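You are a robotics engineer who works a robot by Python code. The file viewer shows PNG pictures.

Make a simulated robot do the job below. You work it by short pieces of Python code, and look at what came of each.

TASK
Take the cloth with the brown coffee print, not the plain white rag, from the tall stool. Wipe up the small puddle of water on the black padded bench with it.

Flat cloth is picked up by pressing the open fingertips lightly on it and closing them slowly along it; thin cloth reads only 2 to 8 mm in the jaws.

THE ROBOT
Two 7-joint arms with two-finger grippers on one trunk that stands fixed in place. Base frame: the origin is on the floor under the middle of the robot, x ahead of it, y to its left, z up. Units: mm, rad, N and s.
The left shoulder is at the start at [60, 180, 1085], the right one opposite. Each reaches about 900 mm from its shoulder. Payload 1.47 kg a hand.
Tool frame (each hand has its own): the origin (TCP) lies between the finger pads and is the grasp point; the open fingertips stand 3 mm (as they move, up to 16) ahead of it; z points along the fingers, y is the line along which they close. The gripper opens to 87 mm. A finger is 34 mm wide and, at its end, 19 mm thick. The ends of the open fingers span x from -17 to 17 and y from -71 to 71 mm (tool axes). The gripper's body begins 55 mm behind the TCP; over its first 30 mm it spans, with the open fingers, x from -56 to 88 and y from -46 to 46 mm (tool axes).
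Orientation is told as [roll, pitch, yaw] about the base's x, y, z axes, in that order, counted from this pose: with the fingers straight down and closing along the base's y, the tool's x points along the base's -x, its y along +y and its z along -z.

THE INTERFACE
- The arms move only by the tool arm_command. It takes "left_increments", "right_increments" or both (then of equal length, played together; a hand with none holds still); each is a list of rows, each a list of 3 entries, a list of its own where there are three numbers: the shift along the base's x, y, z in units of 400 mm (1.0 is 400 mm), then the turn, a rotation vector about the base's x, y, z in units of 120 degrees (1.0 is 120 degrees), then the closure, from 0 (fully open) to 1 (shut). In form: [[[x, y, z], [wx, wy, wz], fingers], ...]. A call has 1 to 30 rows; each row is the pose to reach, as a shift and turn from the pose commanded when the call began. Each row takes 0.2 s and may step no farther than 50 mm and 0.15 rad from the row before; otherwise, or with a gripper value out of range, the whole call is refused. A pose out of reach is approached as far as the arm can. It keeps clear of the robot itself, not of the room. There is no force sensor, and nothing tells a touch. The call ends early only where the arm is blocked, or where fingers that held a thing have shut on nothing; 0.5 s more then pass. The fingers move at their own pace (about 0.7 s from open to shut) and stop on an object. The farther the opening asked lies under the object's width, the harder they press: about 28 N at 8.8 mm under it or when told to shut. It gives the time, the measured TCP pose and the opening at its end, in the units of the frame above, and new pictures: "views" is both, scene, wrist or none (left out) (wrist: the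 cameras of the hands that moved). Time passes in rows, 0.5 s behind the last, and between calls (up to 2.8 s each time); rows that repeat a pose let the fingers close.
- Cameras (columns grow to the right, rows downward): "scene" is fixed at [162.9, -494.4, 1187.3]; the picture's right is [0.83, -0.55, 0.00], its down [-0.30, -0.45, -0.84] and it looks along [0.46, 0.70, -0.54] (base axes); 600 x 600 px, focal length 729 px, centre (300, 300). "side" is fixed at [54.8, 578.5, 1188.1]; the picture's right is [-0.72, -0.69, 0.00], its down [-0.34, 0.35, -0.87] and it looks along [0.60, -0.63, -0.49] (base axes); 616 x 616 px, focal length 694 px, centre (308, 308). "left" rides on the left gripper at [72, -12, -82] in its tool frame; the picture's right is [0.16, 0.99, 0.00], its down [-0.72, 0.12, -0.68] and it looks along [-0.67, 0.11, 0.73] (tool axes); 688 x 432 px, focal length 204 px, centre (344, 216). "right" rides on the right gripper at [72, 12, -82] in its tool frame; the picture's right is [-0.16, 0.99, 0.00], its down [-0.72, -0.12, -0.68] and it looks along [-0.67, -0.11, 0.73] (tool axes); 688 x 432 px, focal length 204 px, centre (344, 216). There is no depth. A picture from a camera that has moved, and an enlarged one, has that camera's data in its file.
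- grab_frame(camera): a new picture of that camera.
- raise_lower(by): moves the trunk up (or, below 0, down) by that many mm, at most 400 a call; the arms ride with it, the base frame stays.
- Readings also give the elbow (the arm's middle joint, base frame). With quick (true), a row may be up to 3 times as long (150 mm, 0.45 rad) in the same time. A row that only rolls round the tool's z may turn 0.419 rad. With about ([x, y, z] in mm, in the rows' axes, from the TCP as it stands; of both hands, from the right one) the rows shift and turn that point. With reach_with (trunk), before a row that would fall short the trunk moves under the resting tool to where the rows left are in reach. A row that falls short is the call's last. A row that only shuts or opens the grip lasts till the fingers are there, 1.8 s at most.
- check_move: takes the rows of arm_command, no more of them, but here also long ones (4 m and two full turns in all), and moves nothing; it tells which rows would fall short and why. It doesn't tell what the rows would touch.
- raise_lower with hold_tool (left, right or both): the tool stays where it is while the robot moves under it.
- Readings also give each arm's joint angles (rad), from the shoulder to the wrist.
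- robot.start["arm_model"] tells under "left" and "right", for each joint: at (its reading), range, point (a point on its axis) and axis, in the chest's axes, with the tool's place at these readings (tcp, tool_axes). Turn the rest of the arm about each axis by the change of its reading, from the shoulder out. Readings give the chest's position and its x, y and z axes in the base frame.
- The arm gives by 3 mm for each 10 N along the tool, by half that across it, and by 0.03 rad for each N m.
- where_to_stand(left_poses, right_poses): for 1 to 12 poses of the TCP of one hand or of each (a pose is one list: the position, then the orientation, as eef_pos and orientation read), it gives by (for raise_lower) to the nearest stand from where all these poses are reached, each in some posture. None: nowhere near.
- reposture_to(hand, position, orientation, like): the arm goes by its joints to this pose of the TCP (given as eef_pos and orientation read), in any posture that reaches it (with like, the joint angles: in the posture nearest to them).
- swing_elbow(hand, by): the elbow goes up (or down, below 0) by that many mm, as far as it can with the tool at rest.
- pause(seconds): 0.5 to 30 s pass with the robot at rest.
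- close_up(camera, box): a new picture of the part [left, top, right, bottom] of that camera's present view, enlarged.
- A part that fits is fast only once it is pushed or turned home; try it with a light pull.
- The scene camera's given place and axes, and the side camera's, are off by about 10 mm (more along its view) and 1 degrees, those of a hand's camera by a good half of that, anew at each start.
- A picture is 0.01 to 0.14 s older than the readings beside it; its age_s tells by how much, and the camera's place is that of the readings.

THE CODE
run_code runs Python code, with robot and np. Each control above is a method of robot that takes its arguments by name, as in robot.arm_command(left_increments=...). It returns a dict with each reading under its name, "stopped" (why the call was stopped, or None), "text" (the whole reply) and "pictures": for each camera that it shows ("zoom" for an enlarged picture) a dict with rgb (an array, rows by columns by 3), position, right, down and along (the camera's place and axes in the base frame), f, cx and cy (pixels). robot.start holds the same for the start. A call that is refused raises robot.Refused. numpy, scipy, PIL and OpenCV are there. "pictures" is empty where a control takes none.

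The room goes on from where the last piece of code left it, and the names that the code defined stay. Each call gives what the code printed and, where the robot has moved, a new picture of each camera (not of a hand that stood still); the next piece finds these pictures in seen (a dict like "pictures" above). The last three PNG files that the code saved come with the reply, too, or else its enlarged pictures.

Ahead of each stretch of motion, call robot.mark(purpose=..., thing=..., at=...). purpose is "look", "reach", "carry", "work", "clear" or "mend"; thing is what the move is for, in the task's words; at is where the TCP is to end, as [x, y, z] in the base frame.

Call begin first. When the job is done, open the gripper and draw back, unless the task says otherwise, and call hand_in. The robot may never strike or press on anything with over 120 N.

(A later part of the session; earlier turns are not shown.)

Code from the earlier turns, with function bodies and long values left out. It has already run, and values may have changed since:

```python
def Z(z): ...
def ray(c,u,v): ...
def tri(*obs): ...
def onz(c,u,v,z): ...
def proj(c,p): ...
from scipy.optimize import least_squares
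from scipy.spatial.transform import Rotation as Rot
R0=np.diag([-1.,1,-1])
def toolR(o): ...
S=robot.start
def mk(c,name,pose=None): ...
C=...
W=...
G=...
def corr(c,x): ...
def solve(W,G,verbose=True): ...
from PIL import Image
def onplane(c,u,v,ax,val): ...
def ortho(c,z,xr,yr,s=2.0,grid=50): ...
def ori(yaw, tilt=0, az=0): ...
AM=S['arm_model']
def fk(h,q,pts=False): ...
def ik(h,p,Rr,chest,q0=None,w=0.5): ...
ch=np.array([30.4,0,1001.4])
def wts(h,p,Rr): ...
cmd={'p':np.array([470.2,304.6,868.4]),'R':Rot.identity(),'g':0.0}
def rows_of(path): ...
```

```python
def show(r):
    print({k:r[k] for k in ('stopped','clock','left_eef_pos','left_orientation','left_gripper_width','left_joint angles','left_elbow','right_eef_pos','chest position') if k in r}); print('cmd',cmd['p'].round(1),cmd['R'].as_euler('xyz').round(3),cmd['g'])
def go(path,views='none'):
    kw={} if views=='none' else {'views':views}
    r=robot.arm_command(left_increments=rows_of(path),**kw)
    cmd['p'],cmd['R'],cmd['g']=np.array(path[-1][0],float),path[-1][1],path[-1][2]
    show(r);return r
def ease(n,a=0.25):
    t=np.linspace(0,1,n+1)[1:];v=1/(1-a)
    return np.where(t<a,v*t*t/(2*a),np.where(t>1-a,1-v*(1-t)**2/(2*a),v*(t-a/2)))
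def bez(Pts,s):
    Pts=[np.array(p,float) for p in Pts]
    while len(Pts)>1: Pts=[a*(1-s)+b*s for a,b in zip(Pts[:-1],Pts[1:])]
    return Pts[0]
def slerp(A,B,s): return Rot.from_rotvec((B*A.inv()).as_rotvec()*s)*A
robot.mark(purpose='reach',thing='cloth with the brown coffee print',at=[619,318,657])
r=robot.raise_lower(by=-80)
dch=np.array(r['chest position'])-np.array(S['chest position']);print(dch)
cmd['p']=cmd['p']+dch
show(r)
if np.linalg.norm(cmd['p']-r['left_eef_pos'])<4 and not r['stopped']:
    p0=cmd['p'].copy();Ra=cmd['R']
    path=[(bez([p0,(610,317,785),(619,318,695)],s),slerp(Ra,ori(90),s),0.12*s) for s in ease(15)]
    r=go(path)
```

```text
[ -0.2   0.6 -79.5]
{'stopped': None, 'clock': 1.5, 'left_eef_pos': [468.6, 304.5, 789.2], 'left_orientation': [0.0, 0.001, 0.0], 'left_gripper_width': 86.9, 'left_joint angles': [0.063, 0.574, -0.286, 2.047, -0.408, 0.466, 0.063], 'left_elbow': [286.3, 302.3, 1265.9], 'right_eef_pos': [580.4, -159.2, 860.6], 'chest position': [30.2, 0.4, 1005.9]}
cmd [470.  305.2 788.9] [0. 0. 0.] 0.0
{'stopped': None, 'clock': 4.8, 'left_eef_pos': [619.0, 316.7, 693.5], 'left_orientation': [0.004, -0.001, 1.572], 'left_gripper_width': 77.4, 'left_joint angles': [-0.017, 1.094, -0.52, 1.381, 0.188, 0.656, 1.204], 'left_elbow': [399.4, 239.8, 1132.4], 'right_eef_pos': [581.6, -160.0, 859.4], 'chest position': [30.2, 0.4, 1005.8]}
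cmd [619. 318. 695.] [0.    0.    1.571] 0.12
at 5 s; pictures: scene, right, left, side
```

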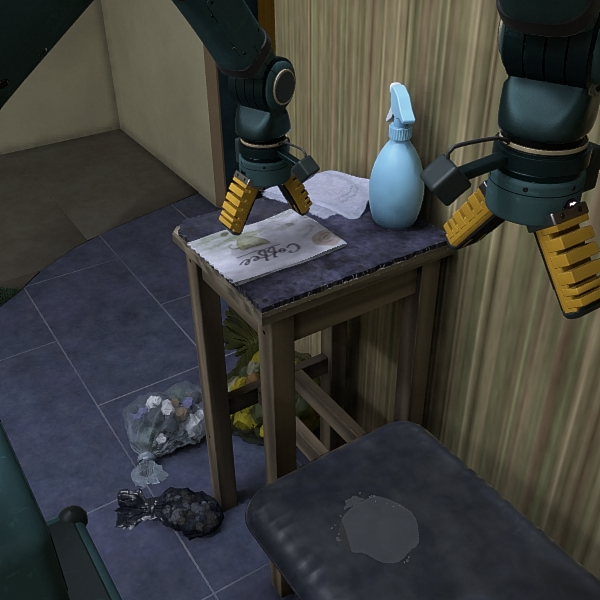

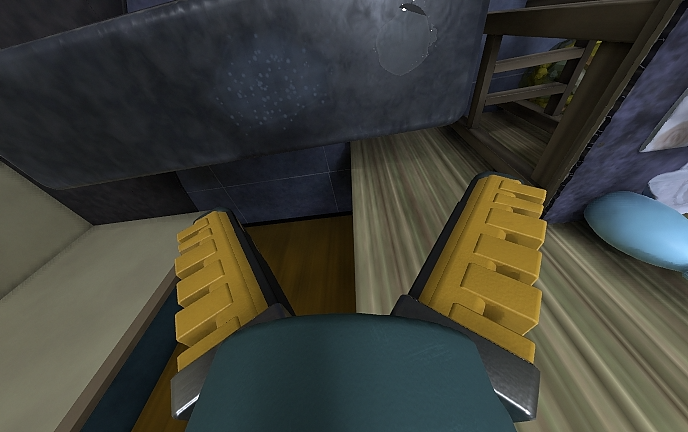

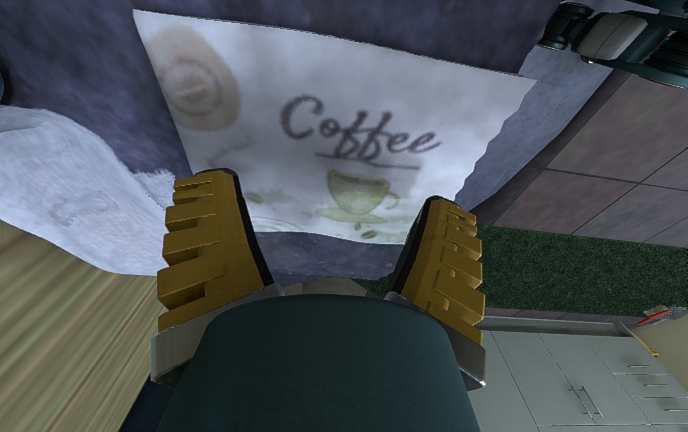

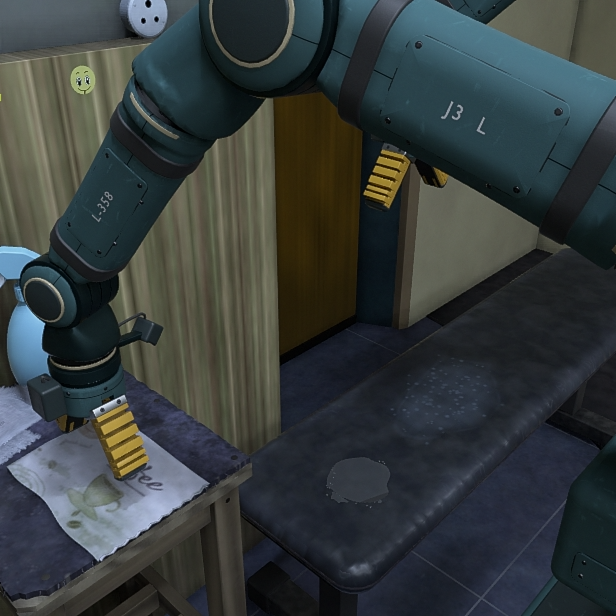

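```python
hov=r; hovL=seen['left']
z16=robot.close_up(camera='scene',box=[200,150,340,290])
z17=robot.close_up(camera='side',box=[30,370,190,530])
z18=robot.close_up(camera='left',box=[110,0,560,283])
```

```text
at 5 s; pictures: 051_zoom.png, 052_zoom.png, 053_zoom.png
```

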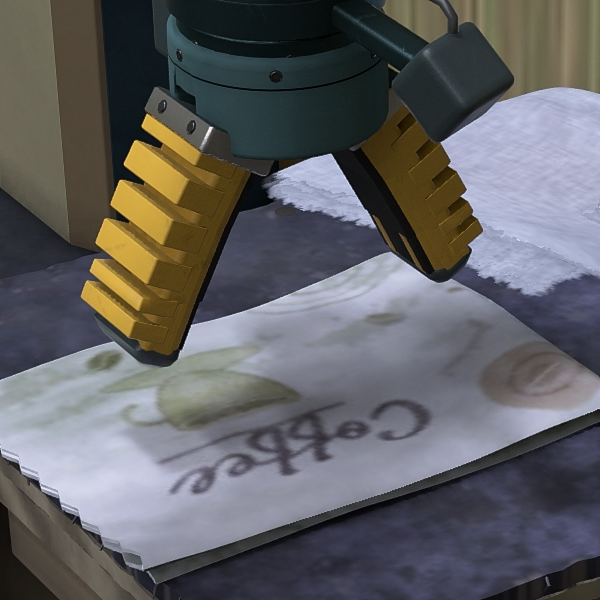

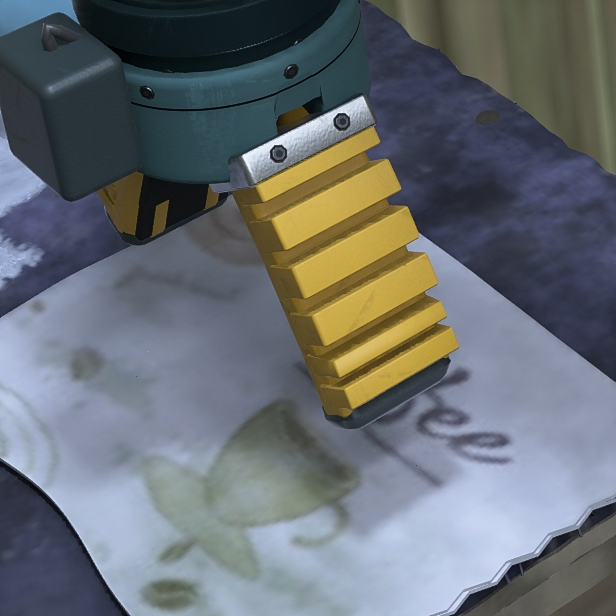

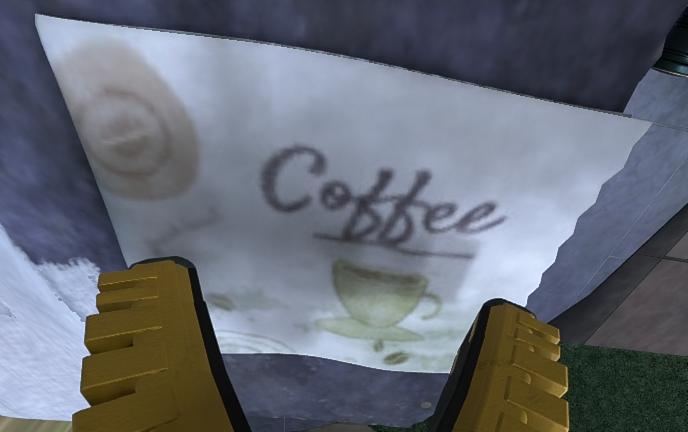

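```python
C['z16']=mk(Z(z16),'scene');C['z17']=mk(Z(z17),'side');C['z18']=mk(Z(z18),'left')
W2={k:list(v) for k,v in W.items()}
W2['cloth near right'].append(('z18',652,122));W2['cloth far right'].append(('z18',36,15));W2['logo'].append(('z18',124,135));W2['bean']+= [('z18',397,358),('z17',170,594),('z16',104,360)];W2['bean2']+=[('z18',221,301),('z17',85,362),('z16',381,319)];W2['screw left'].append(('z18',426,405))
W2['ul end']=[('z18',473,257),('z17',442,486),('z16',157,462),('z2',343,332)]
W2['ul start']=[('z18',314,236),('z16',345,402),('z2',253,257)]
W2['e end']=[('z18',507,215),('z17',511,461),('z16',169,493)]
X=solve(W2,G)
CC={k:corr(c,X) for k,c in C.items()}
Ph=np.array(hov['left_eef_pos'])
print('screws',tri((CC['z16'],162,106),(CC['z17'],278,153))[0]-Ph,tri((CC['z16'],191,127),(CC['z17'],342,121))[0]-Ph)
print('r1T',tri((CC['z16'],81,297),(CC['z17'],351,409))[0]-Ph,tri((CC['z16'],129,338),(CC['z17'],458,348),(CC['z18'],560,327))[0]-Ph)
print('tips',[(onplane(CC['z16'],u,v,1,Ph[1]-14)).round(1) for u,v in [(163,366),(438,282)]],[(onplane(CC['z17'],u,v,1,Ph[1]+14)).round(1) for u,v in [(350,429),(135,245)]])
```

```text
rms 0.5661781315728384 max 2.230614602989666
scene [-10.8   9.2  -0.9] [-0.82 -0.5  -0.19]
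side [-3.   2.8  0.5] [ 0.43 -0.03  0.31]
left [ 5.6  1.3 -4.4] [-0.23  0.03  0.28]
right [-1.4  2.   2.4] [-0.47 -0.57  0.06]
cloth near right [525.7 248.1 657.5] [0.6 0.4 3.2]
cloth near left [523.2 385.1 654.7] [0.7 0.6 3.3]
cloth far right [715.4 252.3 657.6] [0.7 0.5 3.3]
cloth far left [707.8 387.4 660. ] [1.  0.8 3.4]
screw right [543.9 197.1 651.1] [0.7 0.6 3.2]
screw left [545.8 428.9 651.6] [0.6 0.6 3.3]
logo [698.7 278.1 660.1] [0.7 0.5 3.3]
bean [581.  378.3 656. ] [0.5 0.5 3.2]
bean2 [678.6 349.5 656.8] [0.5 0.6 3.3]
drop1 [569.2   9.6 445.6] [0.8 0.6 3.4]
drop2 [ 553.8 -103.8  446.3] [0.9 0.7 3.4]
drop3 [506.9 -16.4 445.3] [0.8 0.6 3.4]
drop4 [526.3  -7.  445.4] [0.8 0.6 3.4]
ul end [562.6 306.2 655.8] [0.5 0.5 3.2]
ul start [635.3 306.7 656.1] [0.5 0.6 3.3]
e end [556.7 286.8 655.4] [0.5 0.5 3.2]
screw [ 9.4 36.  76.2] [0.4 0.6 3.1]
r1T [16.2 73.9 20.8] [0.3 0.5 3.1]
r1B [16.3 70.5 25.3] [0.3 0.5 3.1]
r3B [17.1 58.8 42.8] [0.3 0.5 3.1]
r5B [16.9 44.1 64. ] [0.4 0.5 3.1]
screws [-37.3   9.5  77.5] [-37.3  -9.3  77.4]
r1T [-66.8  16.8  14.9] [-67.  -16.4  14.4]
tips [array([564.7, 302.7, 693.1]), array([671.3, 302.7, 693.6])] [array([560.4, 330.7, 694.5]), array([671. , 330.7, 694. ])]
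at 5 s; pictures: none, as the robot has not moved
```

```python
robot.mark(purpose='reach',thing='cloth with the brown coffee print',at=[619,318,656])
p0=cmd['p'].copy()
r=go([(bez([p0,(619,318,656)],s),ori(90),0.12) for s in (0.15,0.42,0.68,0.86,0.95,1.0)])
z19=robot.close_up(camera='scene',box=[200,160,340,300])
z20=robot.close_up(camera='side',box=[30,390,190,550])
```

```text
{'stopped': None, 'clock': 6.3, 'left_eef_pos': [619.8, 317.1, 656.8], 'left_orientation': [0.002, -0.001, 1.568], 'left_gripper_width': 77.4, 'left_joint angles': [0.021, 1.171, -0.501, 1.33, 0.199, 0.62, 1.196], 'left_elbow': [409.4, 241.8, 1102.2], 'right_eef_pos': [581.3, -160.1, 859.5], 'chest position': [30.0, 0.3, 1005.9]}
cmd [619. 318. 656.] [0.    0.    1.571] 0.12
at 6 s; pictures: scene, left, side, 055_zoom.png, 056_zoom.png
```

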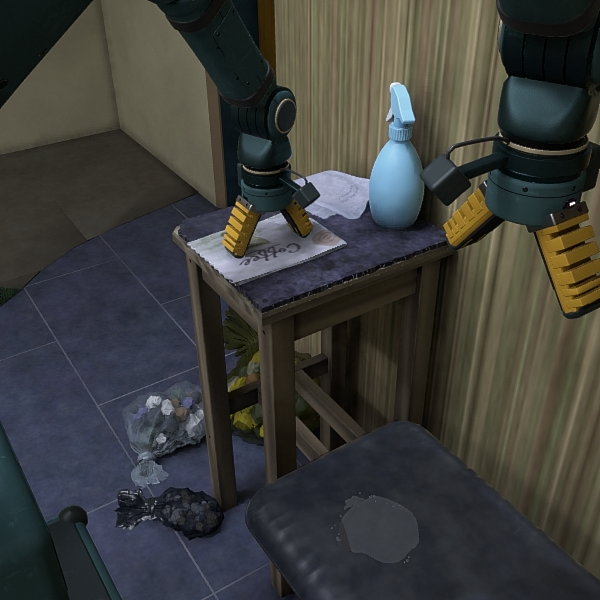

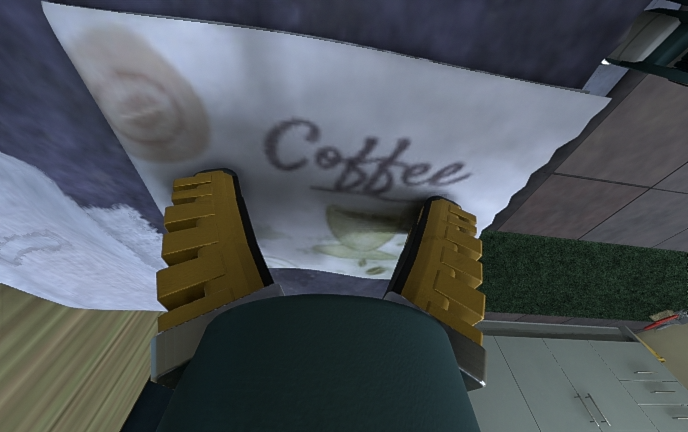

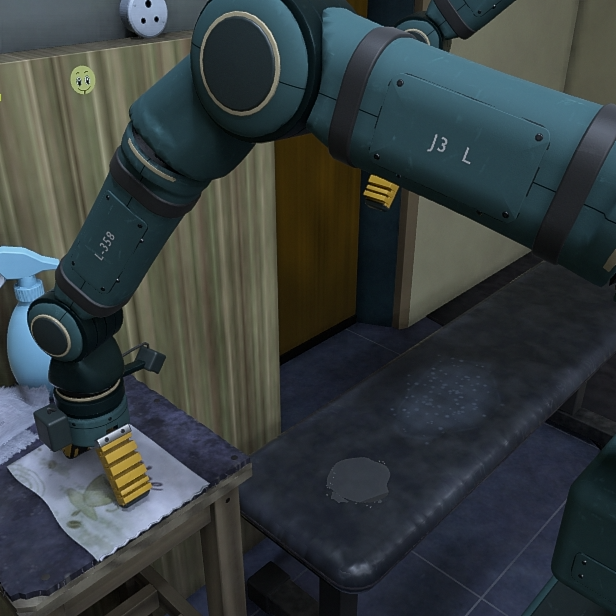

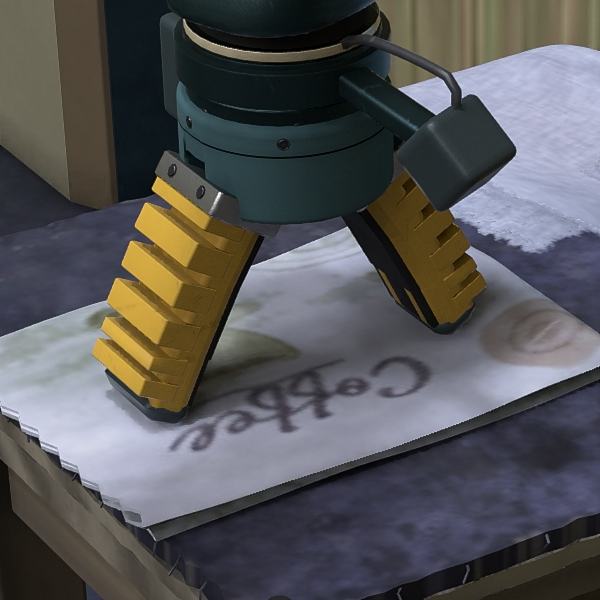

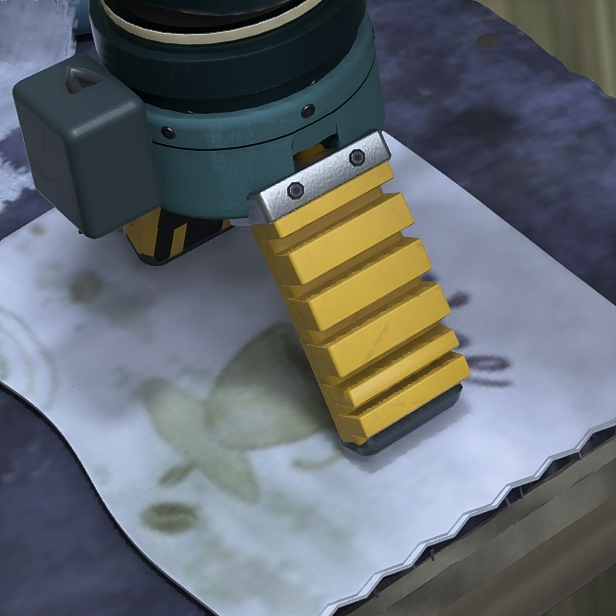

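```python
c19,c20=corr(mk(Z(z19),'scene'),X),corr(mk(Z(z20),'side'),X)
print(tri((CC['z16'],162,106),(CC['z17'],278,153)),tri((c19,171,171),(c20,295,190)))
print(tri((CC['z16'],191,127),(CC['z17'],342,121)),tri((c19,200,192),(c20,357,157)))
for rr in (hov,r): print(fk('left',rr['left_joint angles'])[0]+[30.1,0.3,1005.8])
print([(onplane(c19,u,v,1,317.3-14)).round(1) for u,v in [(172,422),(443,334)]])
a=ortho(CC['z16'],656,(510,730),(235,400),3,0);b=ortho(c19,656,(510,730),(235,400),3,0)
Image.fromarray(np.hstack([a,b,np.clip(128+3*(a.astype(int)-b),0,255).astype('u1')])).save('d.png')
```

```text
(array([581.7, 326.2, 771. ]), [0.1, 0.1]) (array([583.2, 326.4, 733. ]), [0.2, 0.2])
(array([581.7, 307.4, 770.9]), [0.1, 0.1]) (array([583.3, 307.6, 733. ]), [0.0, 0.0])
[618.43907514 317.373638   694.38867506]
[620.1544076  317.34531754 657.32605306]
[array([566.3, 303.3, 655.2]), array([673.7, 303.3, 655.9])]
at 6 s; pictures: d.png
```

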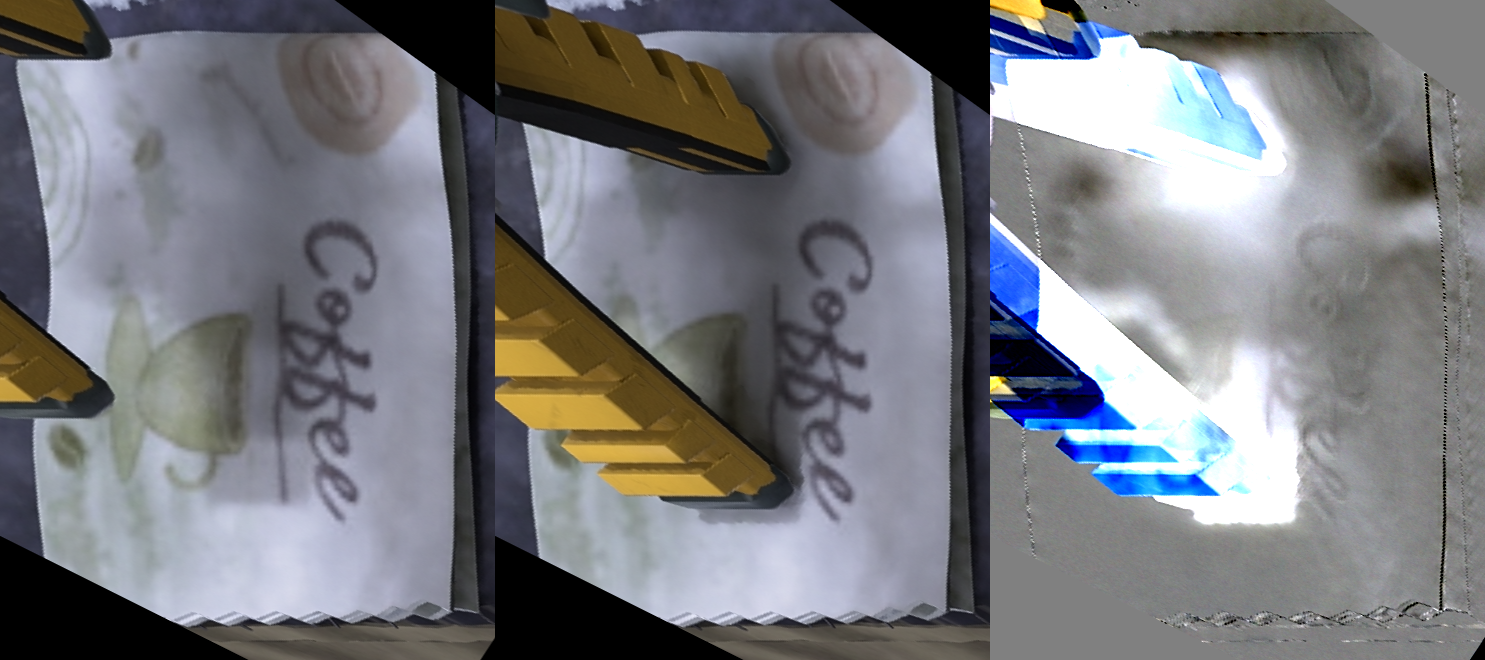

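```python
def ext(c): return 91*np.cos(np.radians(31-35.4*c))-75
cs=np.linspace(0.12,1,15)[1:]
path=[]
for i,c_ in enumerate(cs):
    cl=max(0.12,c_-0.08)
    path.append((np.array([619,318,656-min(2,0.8*(i+1))+ext(min(cl,0.88))-ext(0.12)]),ori(90),c_))
path.append((path[-1][0],ori(90),1.0))
print([round(p[0][2],1) for p in path])
robot.mark(purpose='reach',thing='cloth with the brown coffee print',at=[619,318,664])
r=go(path)
z21=robot.close_up(camera='scene',box=[190,150,350,310])
z22=robot.close_up(camera='side',box=[10,380,210,580])
```

```text
[np.float64(655.2), np.float64(655.5), np.float64(656.6), np.float64(657.9), np.float64(659.1), np.float64(660.1), np.float64(661.0), np.float64(661.8), np.float64(662.5), np.float64(663.0), np.float64(663.4), np.float64(663.6), np.float64(663.7), np.float64(663.7), np.float64(663.7)]
{'stopped': None, 'clock': 11.5, 'left_eef_pos': [619.1, 317.3, 664.1], 'left_orientation': [0.0, -0.001, 1.568], 'left_gripper_width': 5.2, 'left_joint angles': [0.014, 1.155, -0.504, 1.344, 0.199, 0.623, 1.196], 'left_elbow': [404.7, 241.6, 1104.7], 'right_eef_pos': [581.4, -160.0, 859.5], 'chest position': [30.0, 0.3, 1005.8]}
cmd [619.  318.  663.7] [0.    0.    1.571] 1.0
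at 12 s; pictures: scene, left, side, 059_zoom.png, 060_zoom.png
```

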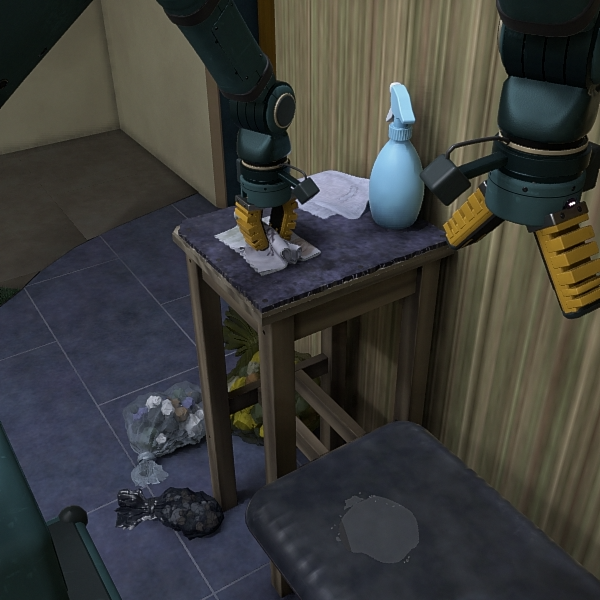

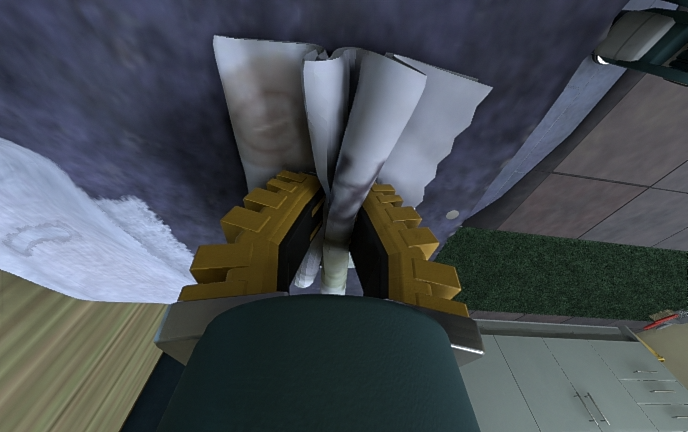

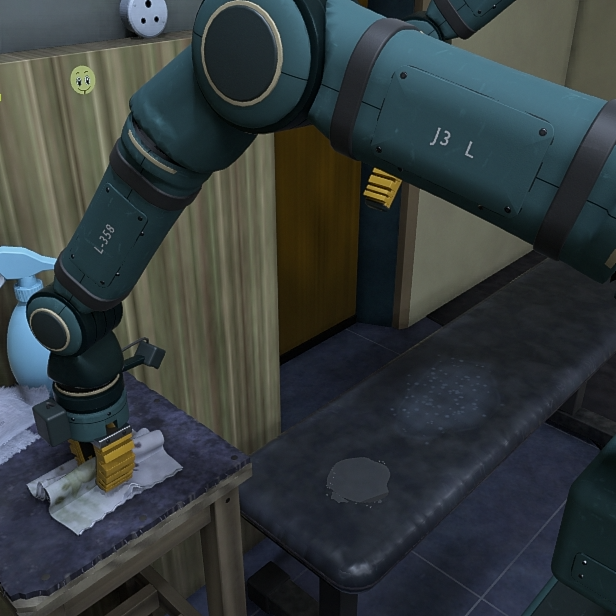

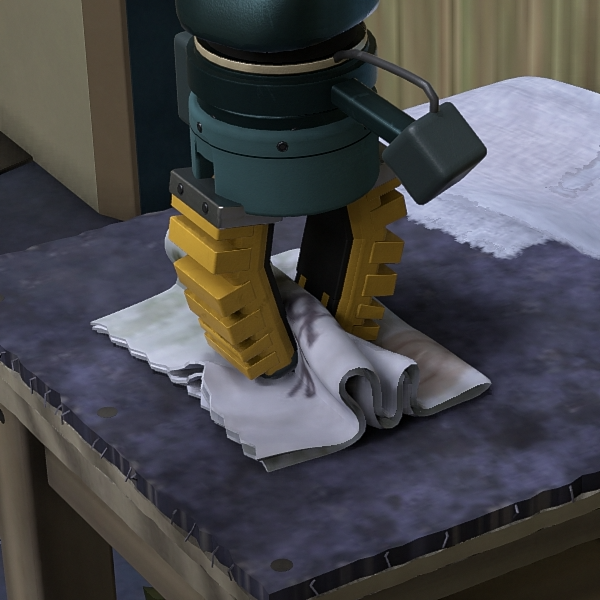

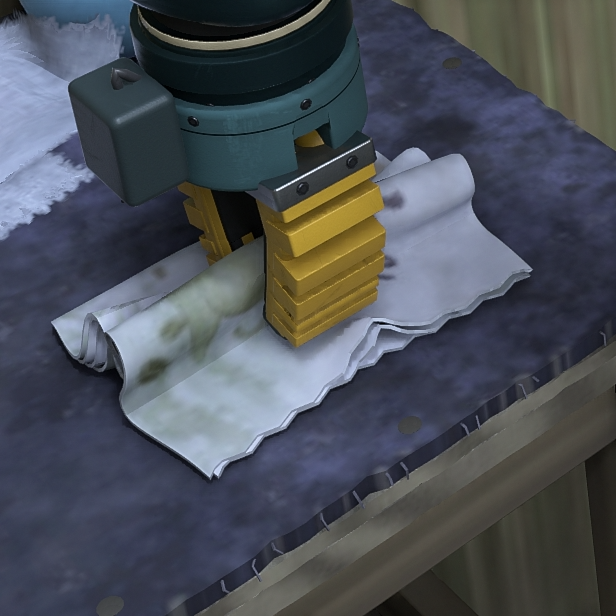

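```python
from scipy.interpolate import CubicSpline,PchipInterpolator
def curve(Pts,n,a=0.25,bz=True):
    dense=np.array([bez(Pts,s) for s in np.linspace(0,1,400)])
    L=np.r_[0,np.cumsum(np.linalg.norm(np.diff(dense,axis=0),axis=1))]
    e=ease(n,a)
    return np.stack([np.interp(e*L[-1],L,dense[:,k]) for k in range(3)],1),e
pts,e=curve([cmd['p'],(619,318,790),(600,200,790),(565,20,790),(552,-25,620),(552,-44,540)],24)
print(pts.round())
carry=[(p,ori(90),1.0) for p in pts]
print(robot.check_move(left_increments=rows_of(carry))['text'])
test=carry[1::2]+[((552,-47,455),ori(90),1)]+[((552+62*np.cos(a),-47+62*np.sin(a),453),ori(90),1) for a in np.linspace(0,2*np.pi,13)]
print(robot.check_move(left_increments=rows_of(test))['text'])
```

```text
[[619. 318. 666.]
 [619. 318. 674.]
 [619. 316. 686.]
 [618. 312. 703.]
 [616. 302. 723.]
 [613. 283. 743.]
 [608. 256. 757.]
 [603. 228. 764.]
 [598. 198. 766.]
 [592. 168. 763.]
 [587. 139. 757.]
 [581. 111. 747.]
 [576.  85. 734.]
 [571.  60. 718.]
 [567.  37. 698.]
 [563.  17. 676.]
 [559.  -0. 652.]
 [556. -15. 625.]
 [554. -26. 600.]
 [553. -34. 579.]
 [552. -38. 562.]
 [552. -42. 550.]
 [552. -43. 542.]
 [552. -44. 540.]]
every row is in reach
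every row is in reach
at 12 s; pictures: scene, side
```

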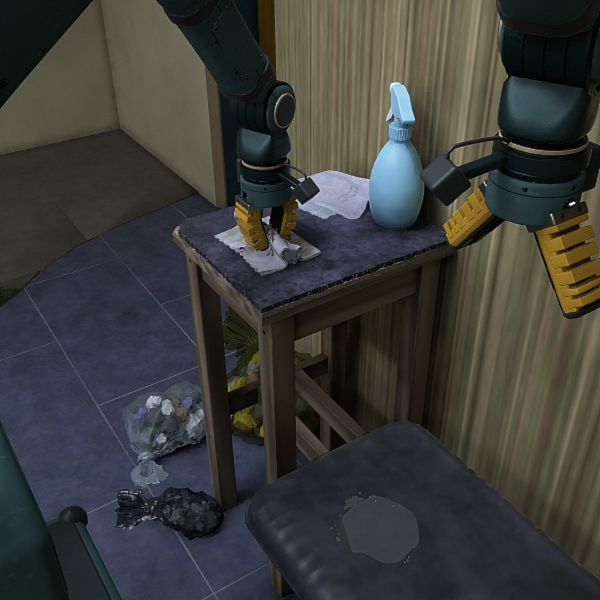

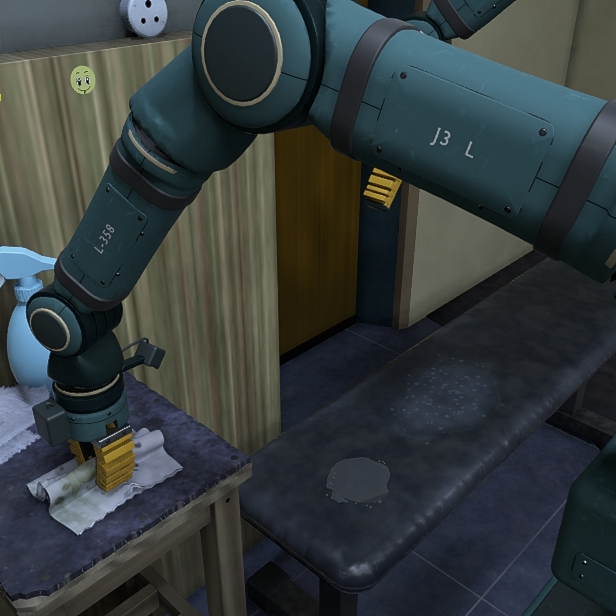

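```python
pts,e=curve([cmd['p'],(619,318,785),(580,200,785),(535,30,775),(548,-20,615),(552,-44,550)],23)
carry=[(p,ori(90),1.0) for p in pts]
robot.mark(purpose='carry',thing='cloth with the brown coffee print',at=[552,-44,550])
r=go(carry)
z23=robot.close_up(camera='scene',box=[270,340,530,600])
z24=robot.close_up(camera='side',box=[250,300,470,520])
z25=robot.close_up(camera='right',box=[300,0,500,125])
```

```text
{'stopped': None, 'clock': 16.4, 'left_eef_pos': [552.4, -44.0, 549.1], 'left_orientation': [0.001, -0.002, 1.571], 'left_gripper_width': 0.1, 'left_joint angles': [-0.557, 1.592, -0.466, 1.304, 0.375, 0.459, 1.738], 'left_elbow': [376.5, -0.2, 1031.2], 'right_eef_pos': [581.6, -160.0, 859.4], 'chest position': [30.2, 0.4, 1005.8]}
cmd [552. -44. 550.] [0.    0.    1.571] 1.0
at 17 s; pictures: scene, left, side, 066_zoom.png, 067_zoom.png, 068_zoom.png
```

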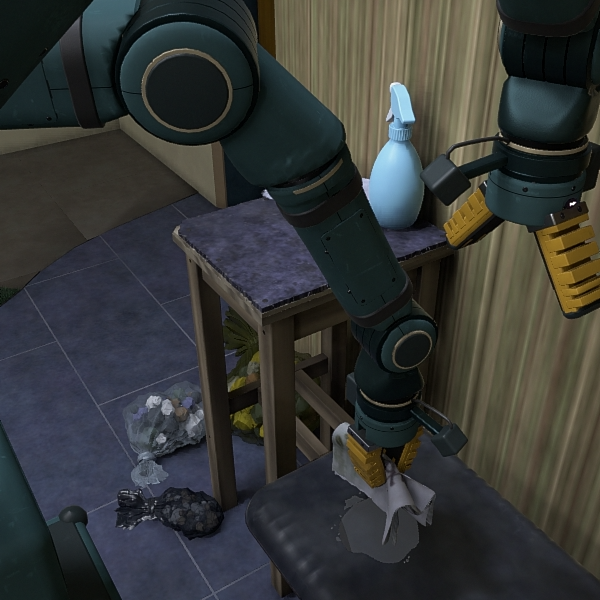

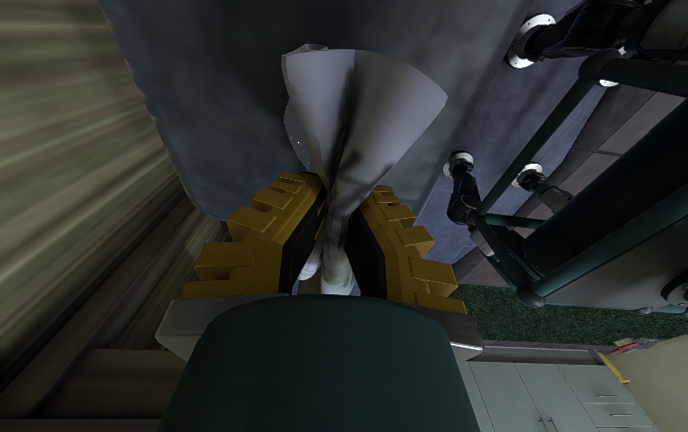

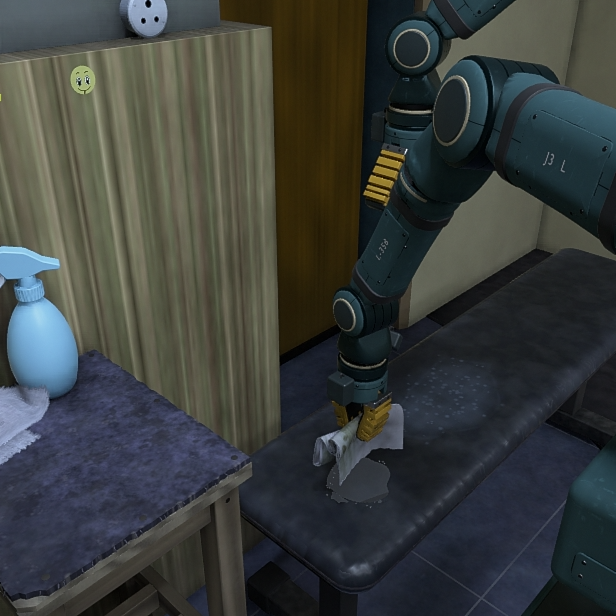

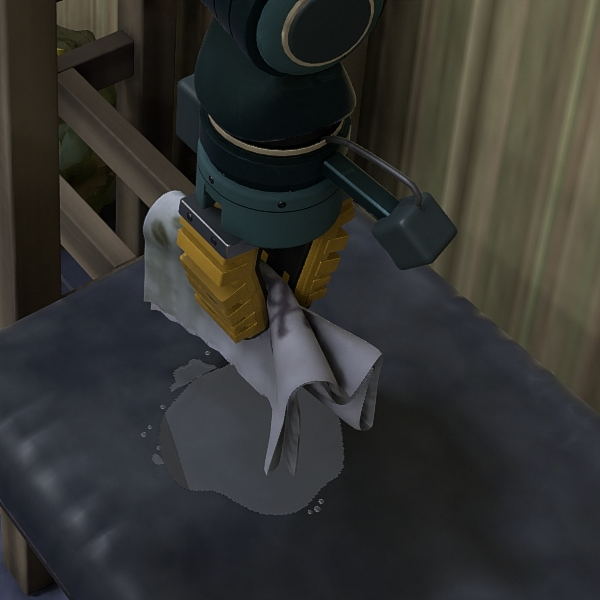

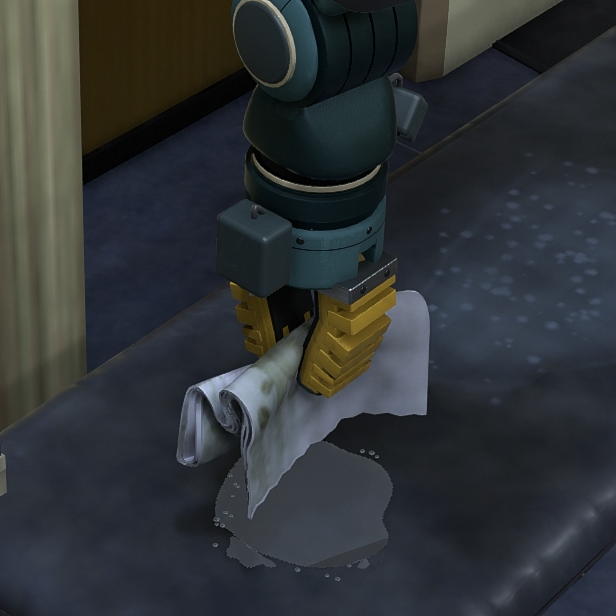

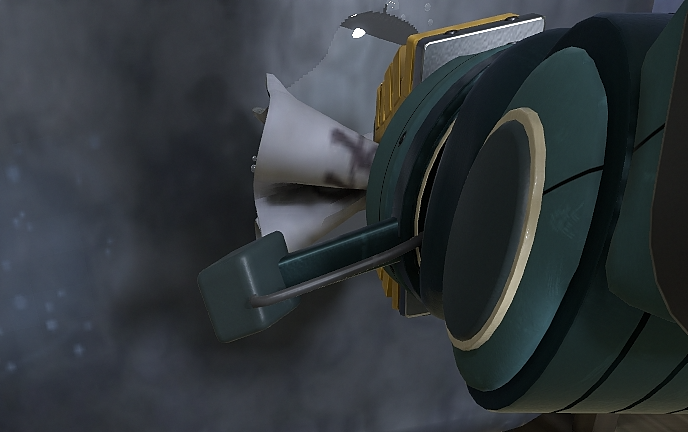

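```python
c23,c24,c25=corr(mk(Z(z23),'scene'),X),corr(mk(Z(z24),'side'),X),corr(mk(Z(z25),'right'),X)
print('screw',tri((c23,193,213),(c24,364,290)),tri((c23,214,233),(c24,387,273)))
c21,c22=corr(mk(Z(z21),'scene'),X),corr(mk(Z(z22),'side'),X)
print('screw at grasp',tri((c21,180,187),(c22,303,188)),tri((c21,206,208),(c22,352,161)))
print('corner -x-y',tri((c23,266,475),(c24,427,414),(c25,268,74)))
print('corner -x+y',tri((c23,150,308),(c24,250,519)))
print('drop2',tri((c23,318,510),(c24,371,453)))
zz=robot.close_up(camera='left',box=[230,130,450,300])
zz=robot.close_up(camera='side',box=[305,390,415,500])
zz=robot.close_up(camera='scene',box=[320,415,455,550])
```

```text
screw (array([515.9, -35.9, 616.8]), [1.3, 1.3]) (array([515.3, -53. , 618.2]), [1.4, 1.4])
screw at grasp (array([580. , 326.7, 733.3]), [0.4, 0.4]) (array([580.5, 307.7, 732.7]), [0.1, 0.1])
corner -x-y (array([ 516.8, -101.8,  497.1]), [0.9, 0.4, 1.1])
corner -x+y (array([535.8,  20. , 492.6]), [0.5, 0.5])
drop2 (array([ 554.2, -104.2,  445.6]), [0.2, 0.2])
at 20 s; pictures: 070_zoom.png, 071_zoom.png, 072_zoom.png
```

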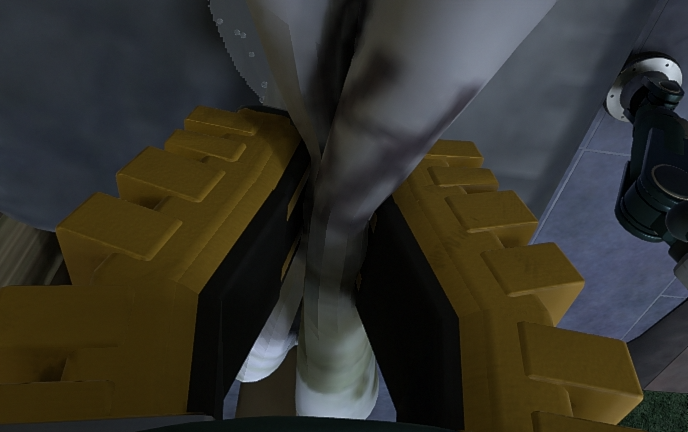

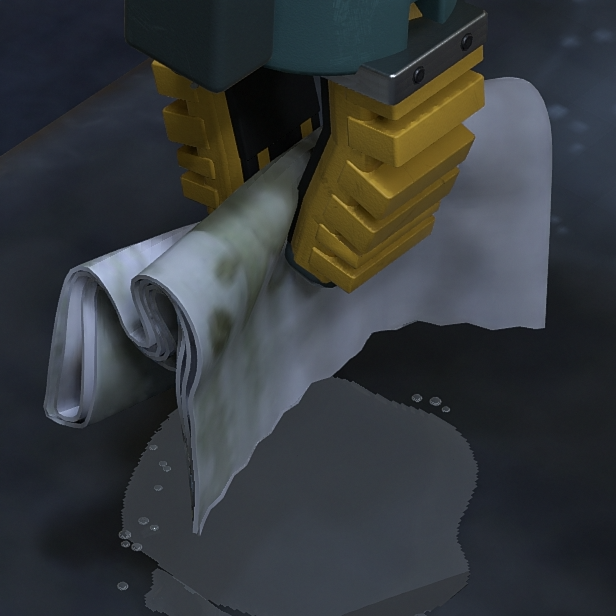

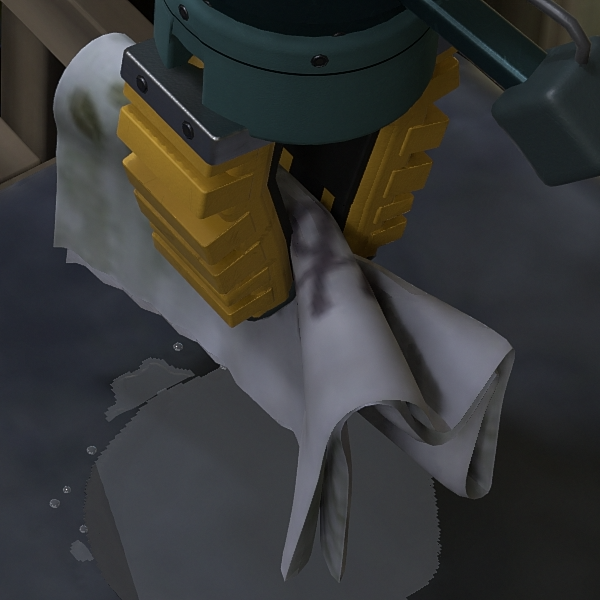

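```python
robot.mark(purpose='work',thing='small puddle of water on the black padded bench',at=[553,-47,458.5])
p0=cmd['p'].copy()
r=go([(bez([p0,(553,-47,458.5)],s),ori(90),1.0) for s in (0.07,0.24,0.43,0.59,0.72,0.83,0.91,0.97,1.0)])
zz=robot.close_up(camera='scene',box=[295,430,465,600])
zs=robot.close_up(camera='side',box=[280,390,440,550])
```

```text
{'stopped': None, 'clock': 21.7, 'left_eef_pos': [552.8, -48.2, 461.5], 'left_orientation': [-0.001, -0.002, 1.568], 'left_gripper_width': 2.2, 'left_joint angles': [-0.478, 1.833, -0.489, 1.025, 0.382, 0.483, 1.775], 'left_elbow': [373.1, 2.8, 935.8], 'right_eef_pos': [579.7, -160.4, 860.3], 'chest position': [28.7, 0.3, 1005.2]}
cmd [553.  -47.  458.5] [0.    0.    1.571] 1.0
at 22 s; pictures: scene, left, side, 074_zoom.png, 075_zoom.png
```

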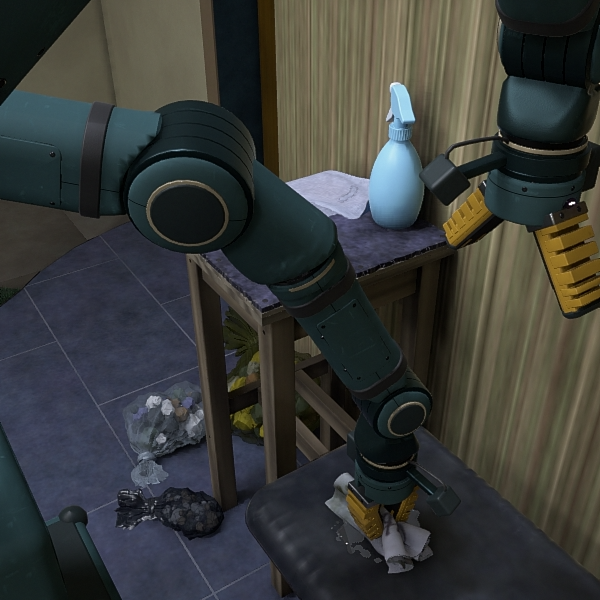

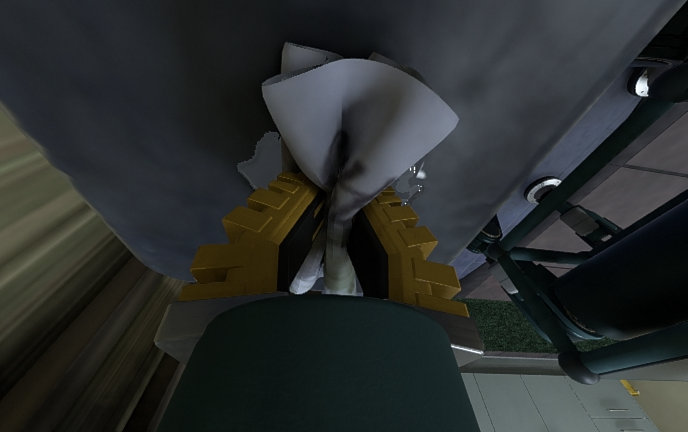

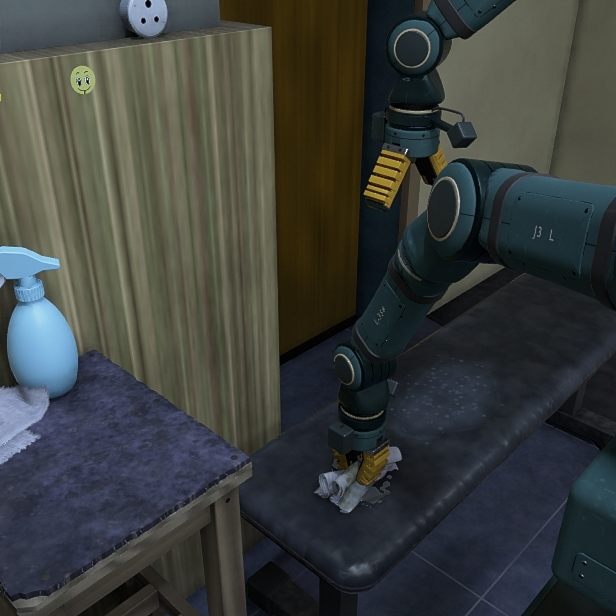

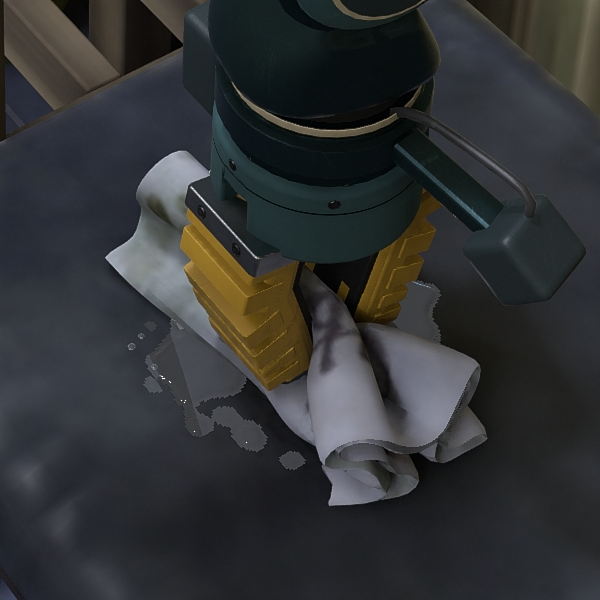

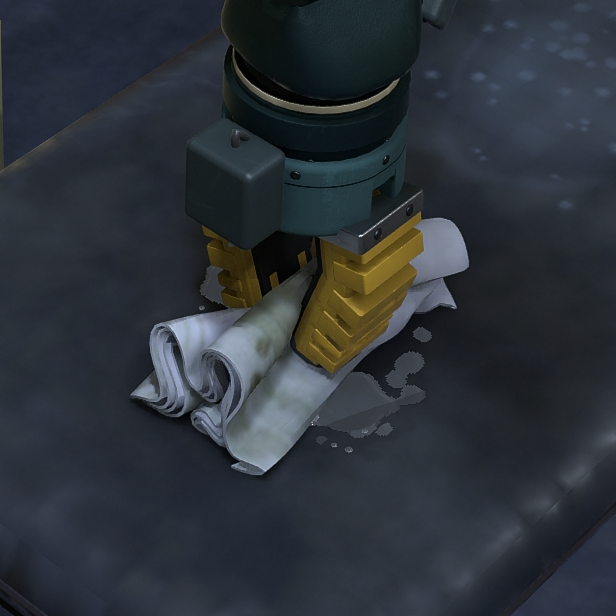

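```python
def along(dense,n,a=0.1):
    L=np.r_[0,np.cumsum(np.linalg.norm(np.diff(dense,axis=0),axis=1))]
    e=ease(n,a);print('len',L[-1])
    return np.stack([np.interp(e*L[-1],L,dense[:,k]) for k in range(3)],1)
th=np.linspace(0,3.5*np.pi,600)
rp=np.clip(th/(0.5*np.pi),0,1)
dense=np.stack([553-55*np.sin(th),-47+26*rp*np.cos(th),458.5+1.3*np.clip(th/0.1,0,1)],1)
pts=along(dense,30,0.08)
robot.mark(purpose='work',thing='small puddle of water on the black padded bench',at=[float(v) for v in pts[-1]])
r=go([(p,ori(90),1.0) for p in pts])
zz=robot.close_up(camera='scene',box=[300,420,480,600])
zs=robot.close_up(camera='side',box=[270,380,440,550])
zr=robot.close_up(camera='right',box=[320,0,480,100])
```

```text
len 455.43171612362215
{'stopped': None, 'clock': 28.4, 'left_eef_pos': [608.4, -50.1, 462.1], 'left_orientation': [-0.002, 0.002, 1.568], 'left_gripper_width': 0.3, 'left_joint angles': [-0.37, 1.976, -0.602, 0.593, 0.384, 0.744, 1.831], 'left_elbow': [366.8, 33.4, 878.8], 'right_eef_pos': [580.1, -160.7, 859.8], 'chest position': [28.8, 0.2, 1005.0]}
cmd [608.  -47.  459.8] [0.    0.    1.571] 1.0
at 28 s; pictures: scene, left, side, 078_zoom.png, 079_zoom.png, 080_zoom.png
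```

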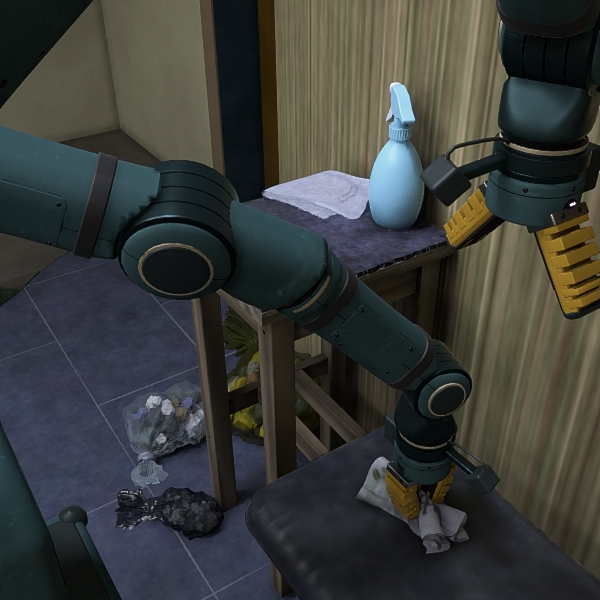

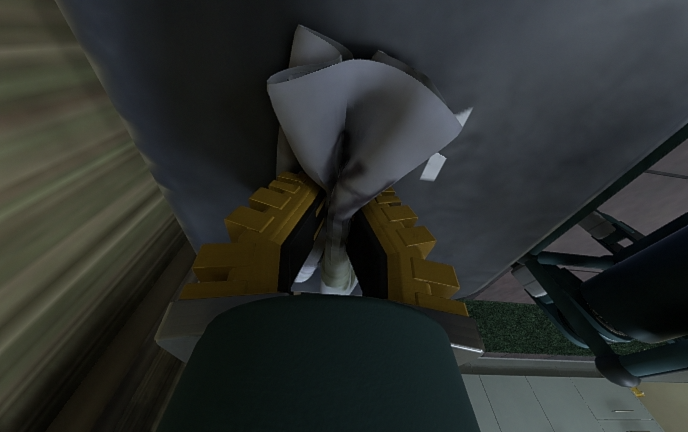

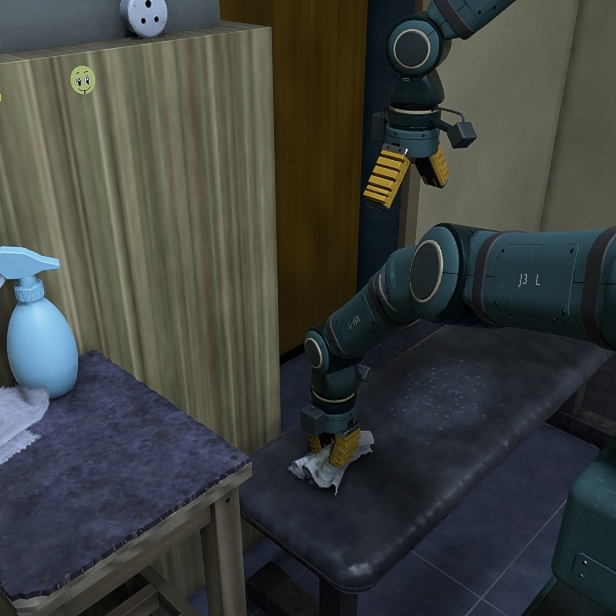

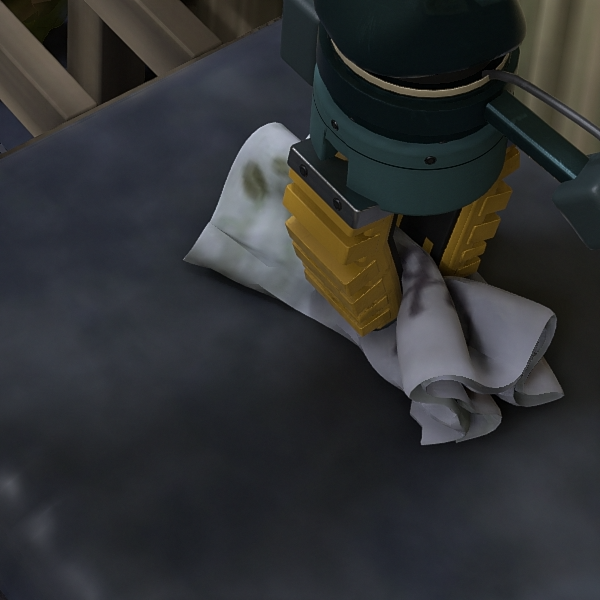

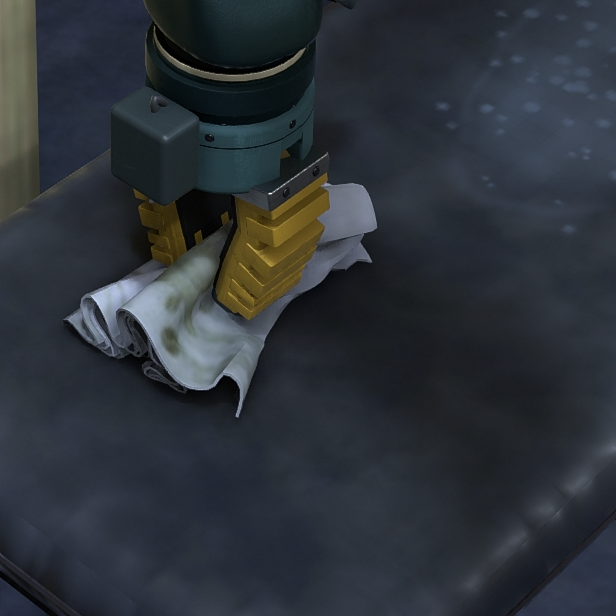

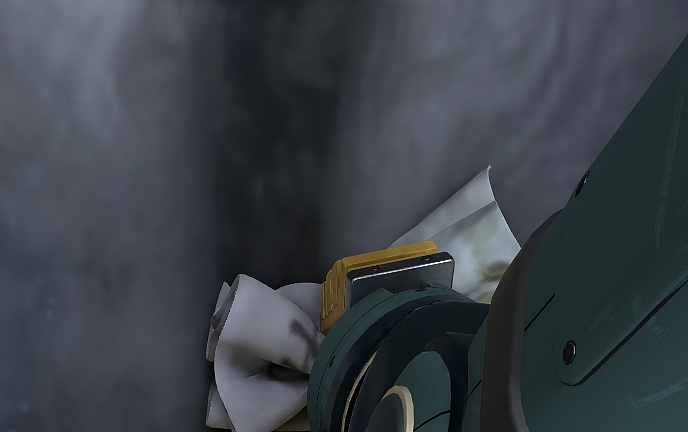

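```python
zl=robot.close_up(camera='left',box=[360,80,552,200])
cl=corr(mk(Z(zl),'left'),X)
L0=corr(mk(seen['left'],'left'),X)
print(onz(L0,433,166,445),onz(L0,465,115,445))
def boost(im,k=2.5): return np.clip(im.astype(float)*k,0,255).astype('u1')
a=ortho(corr(mk(Z(zz),'scene'),X),445,(440,680),(-170,80),2.4,50);b=ortho(corr(mk(Z(zs),'side'),X),445,(440,680),(-170,80),2.4,50)
Image.fromarray(boost(np.hstack([a,b]))).save('o.png')
Image.fromarray(boost(cl['rgb'],1.5)).save('l.png')
```

```text
[556.8 -74.6 445. ] [ 553.8 -102.4  445. ]
at 28 s; pictures: o.png, l.png
```

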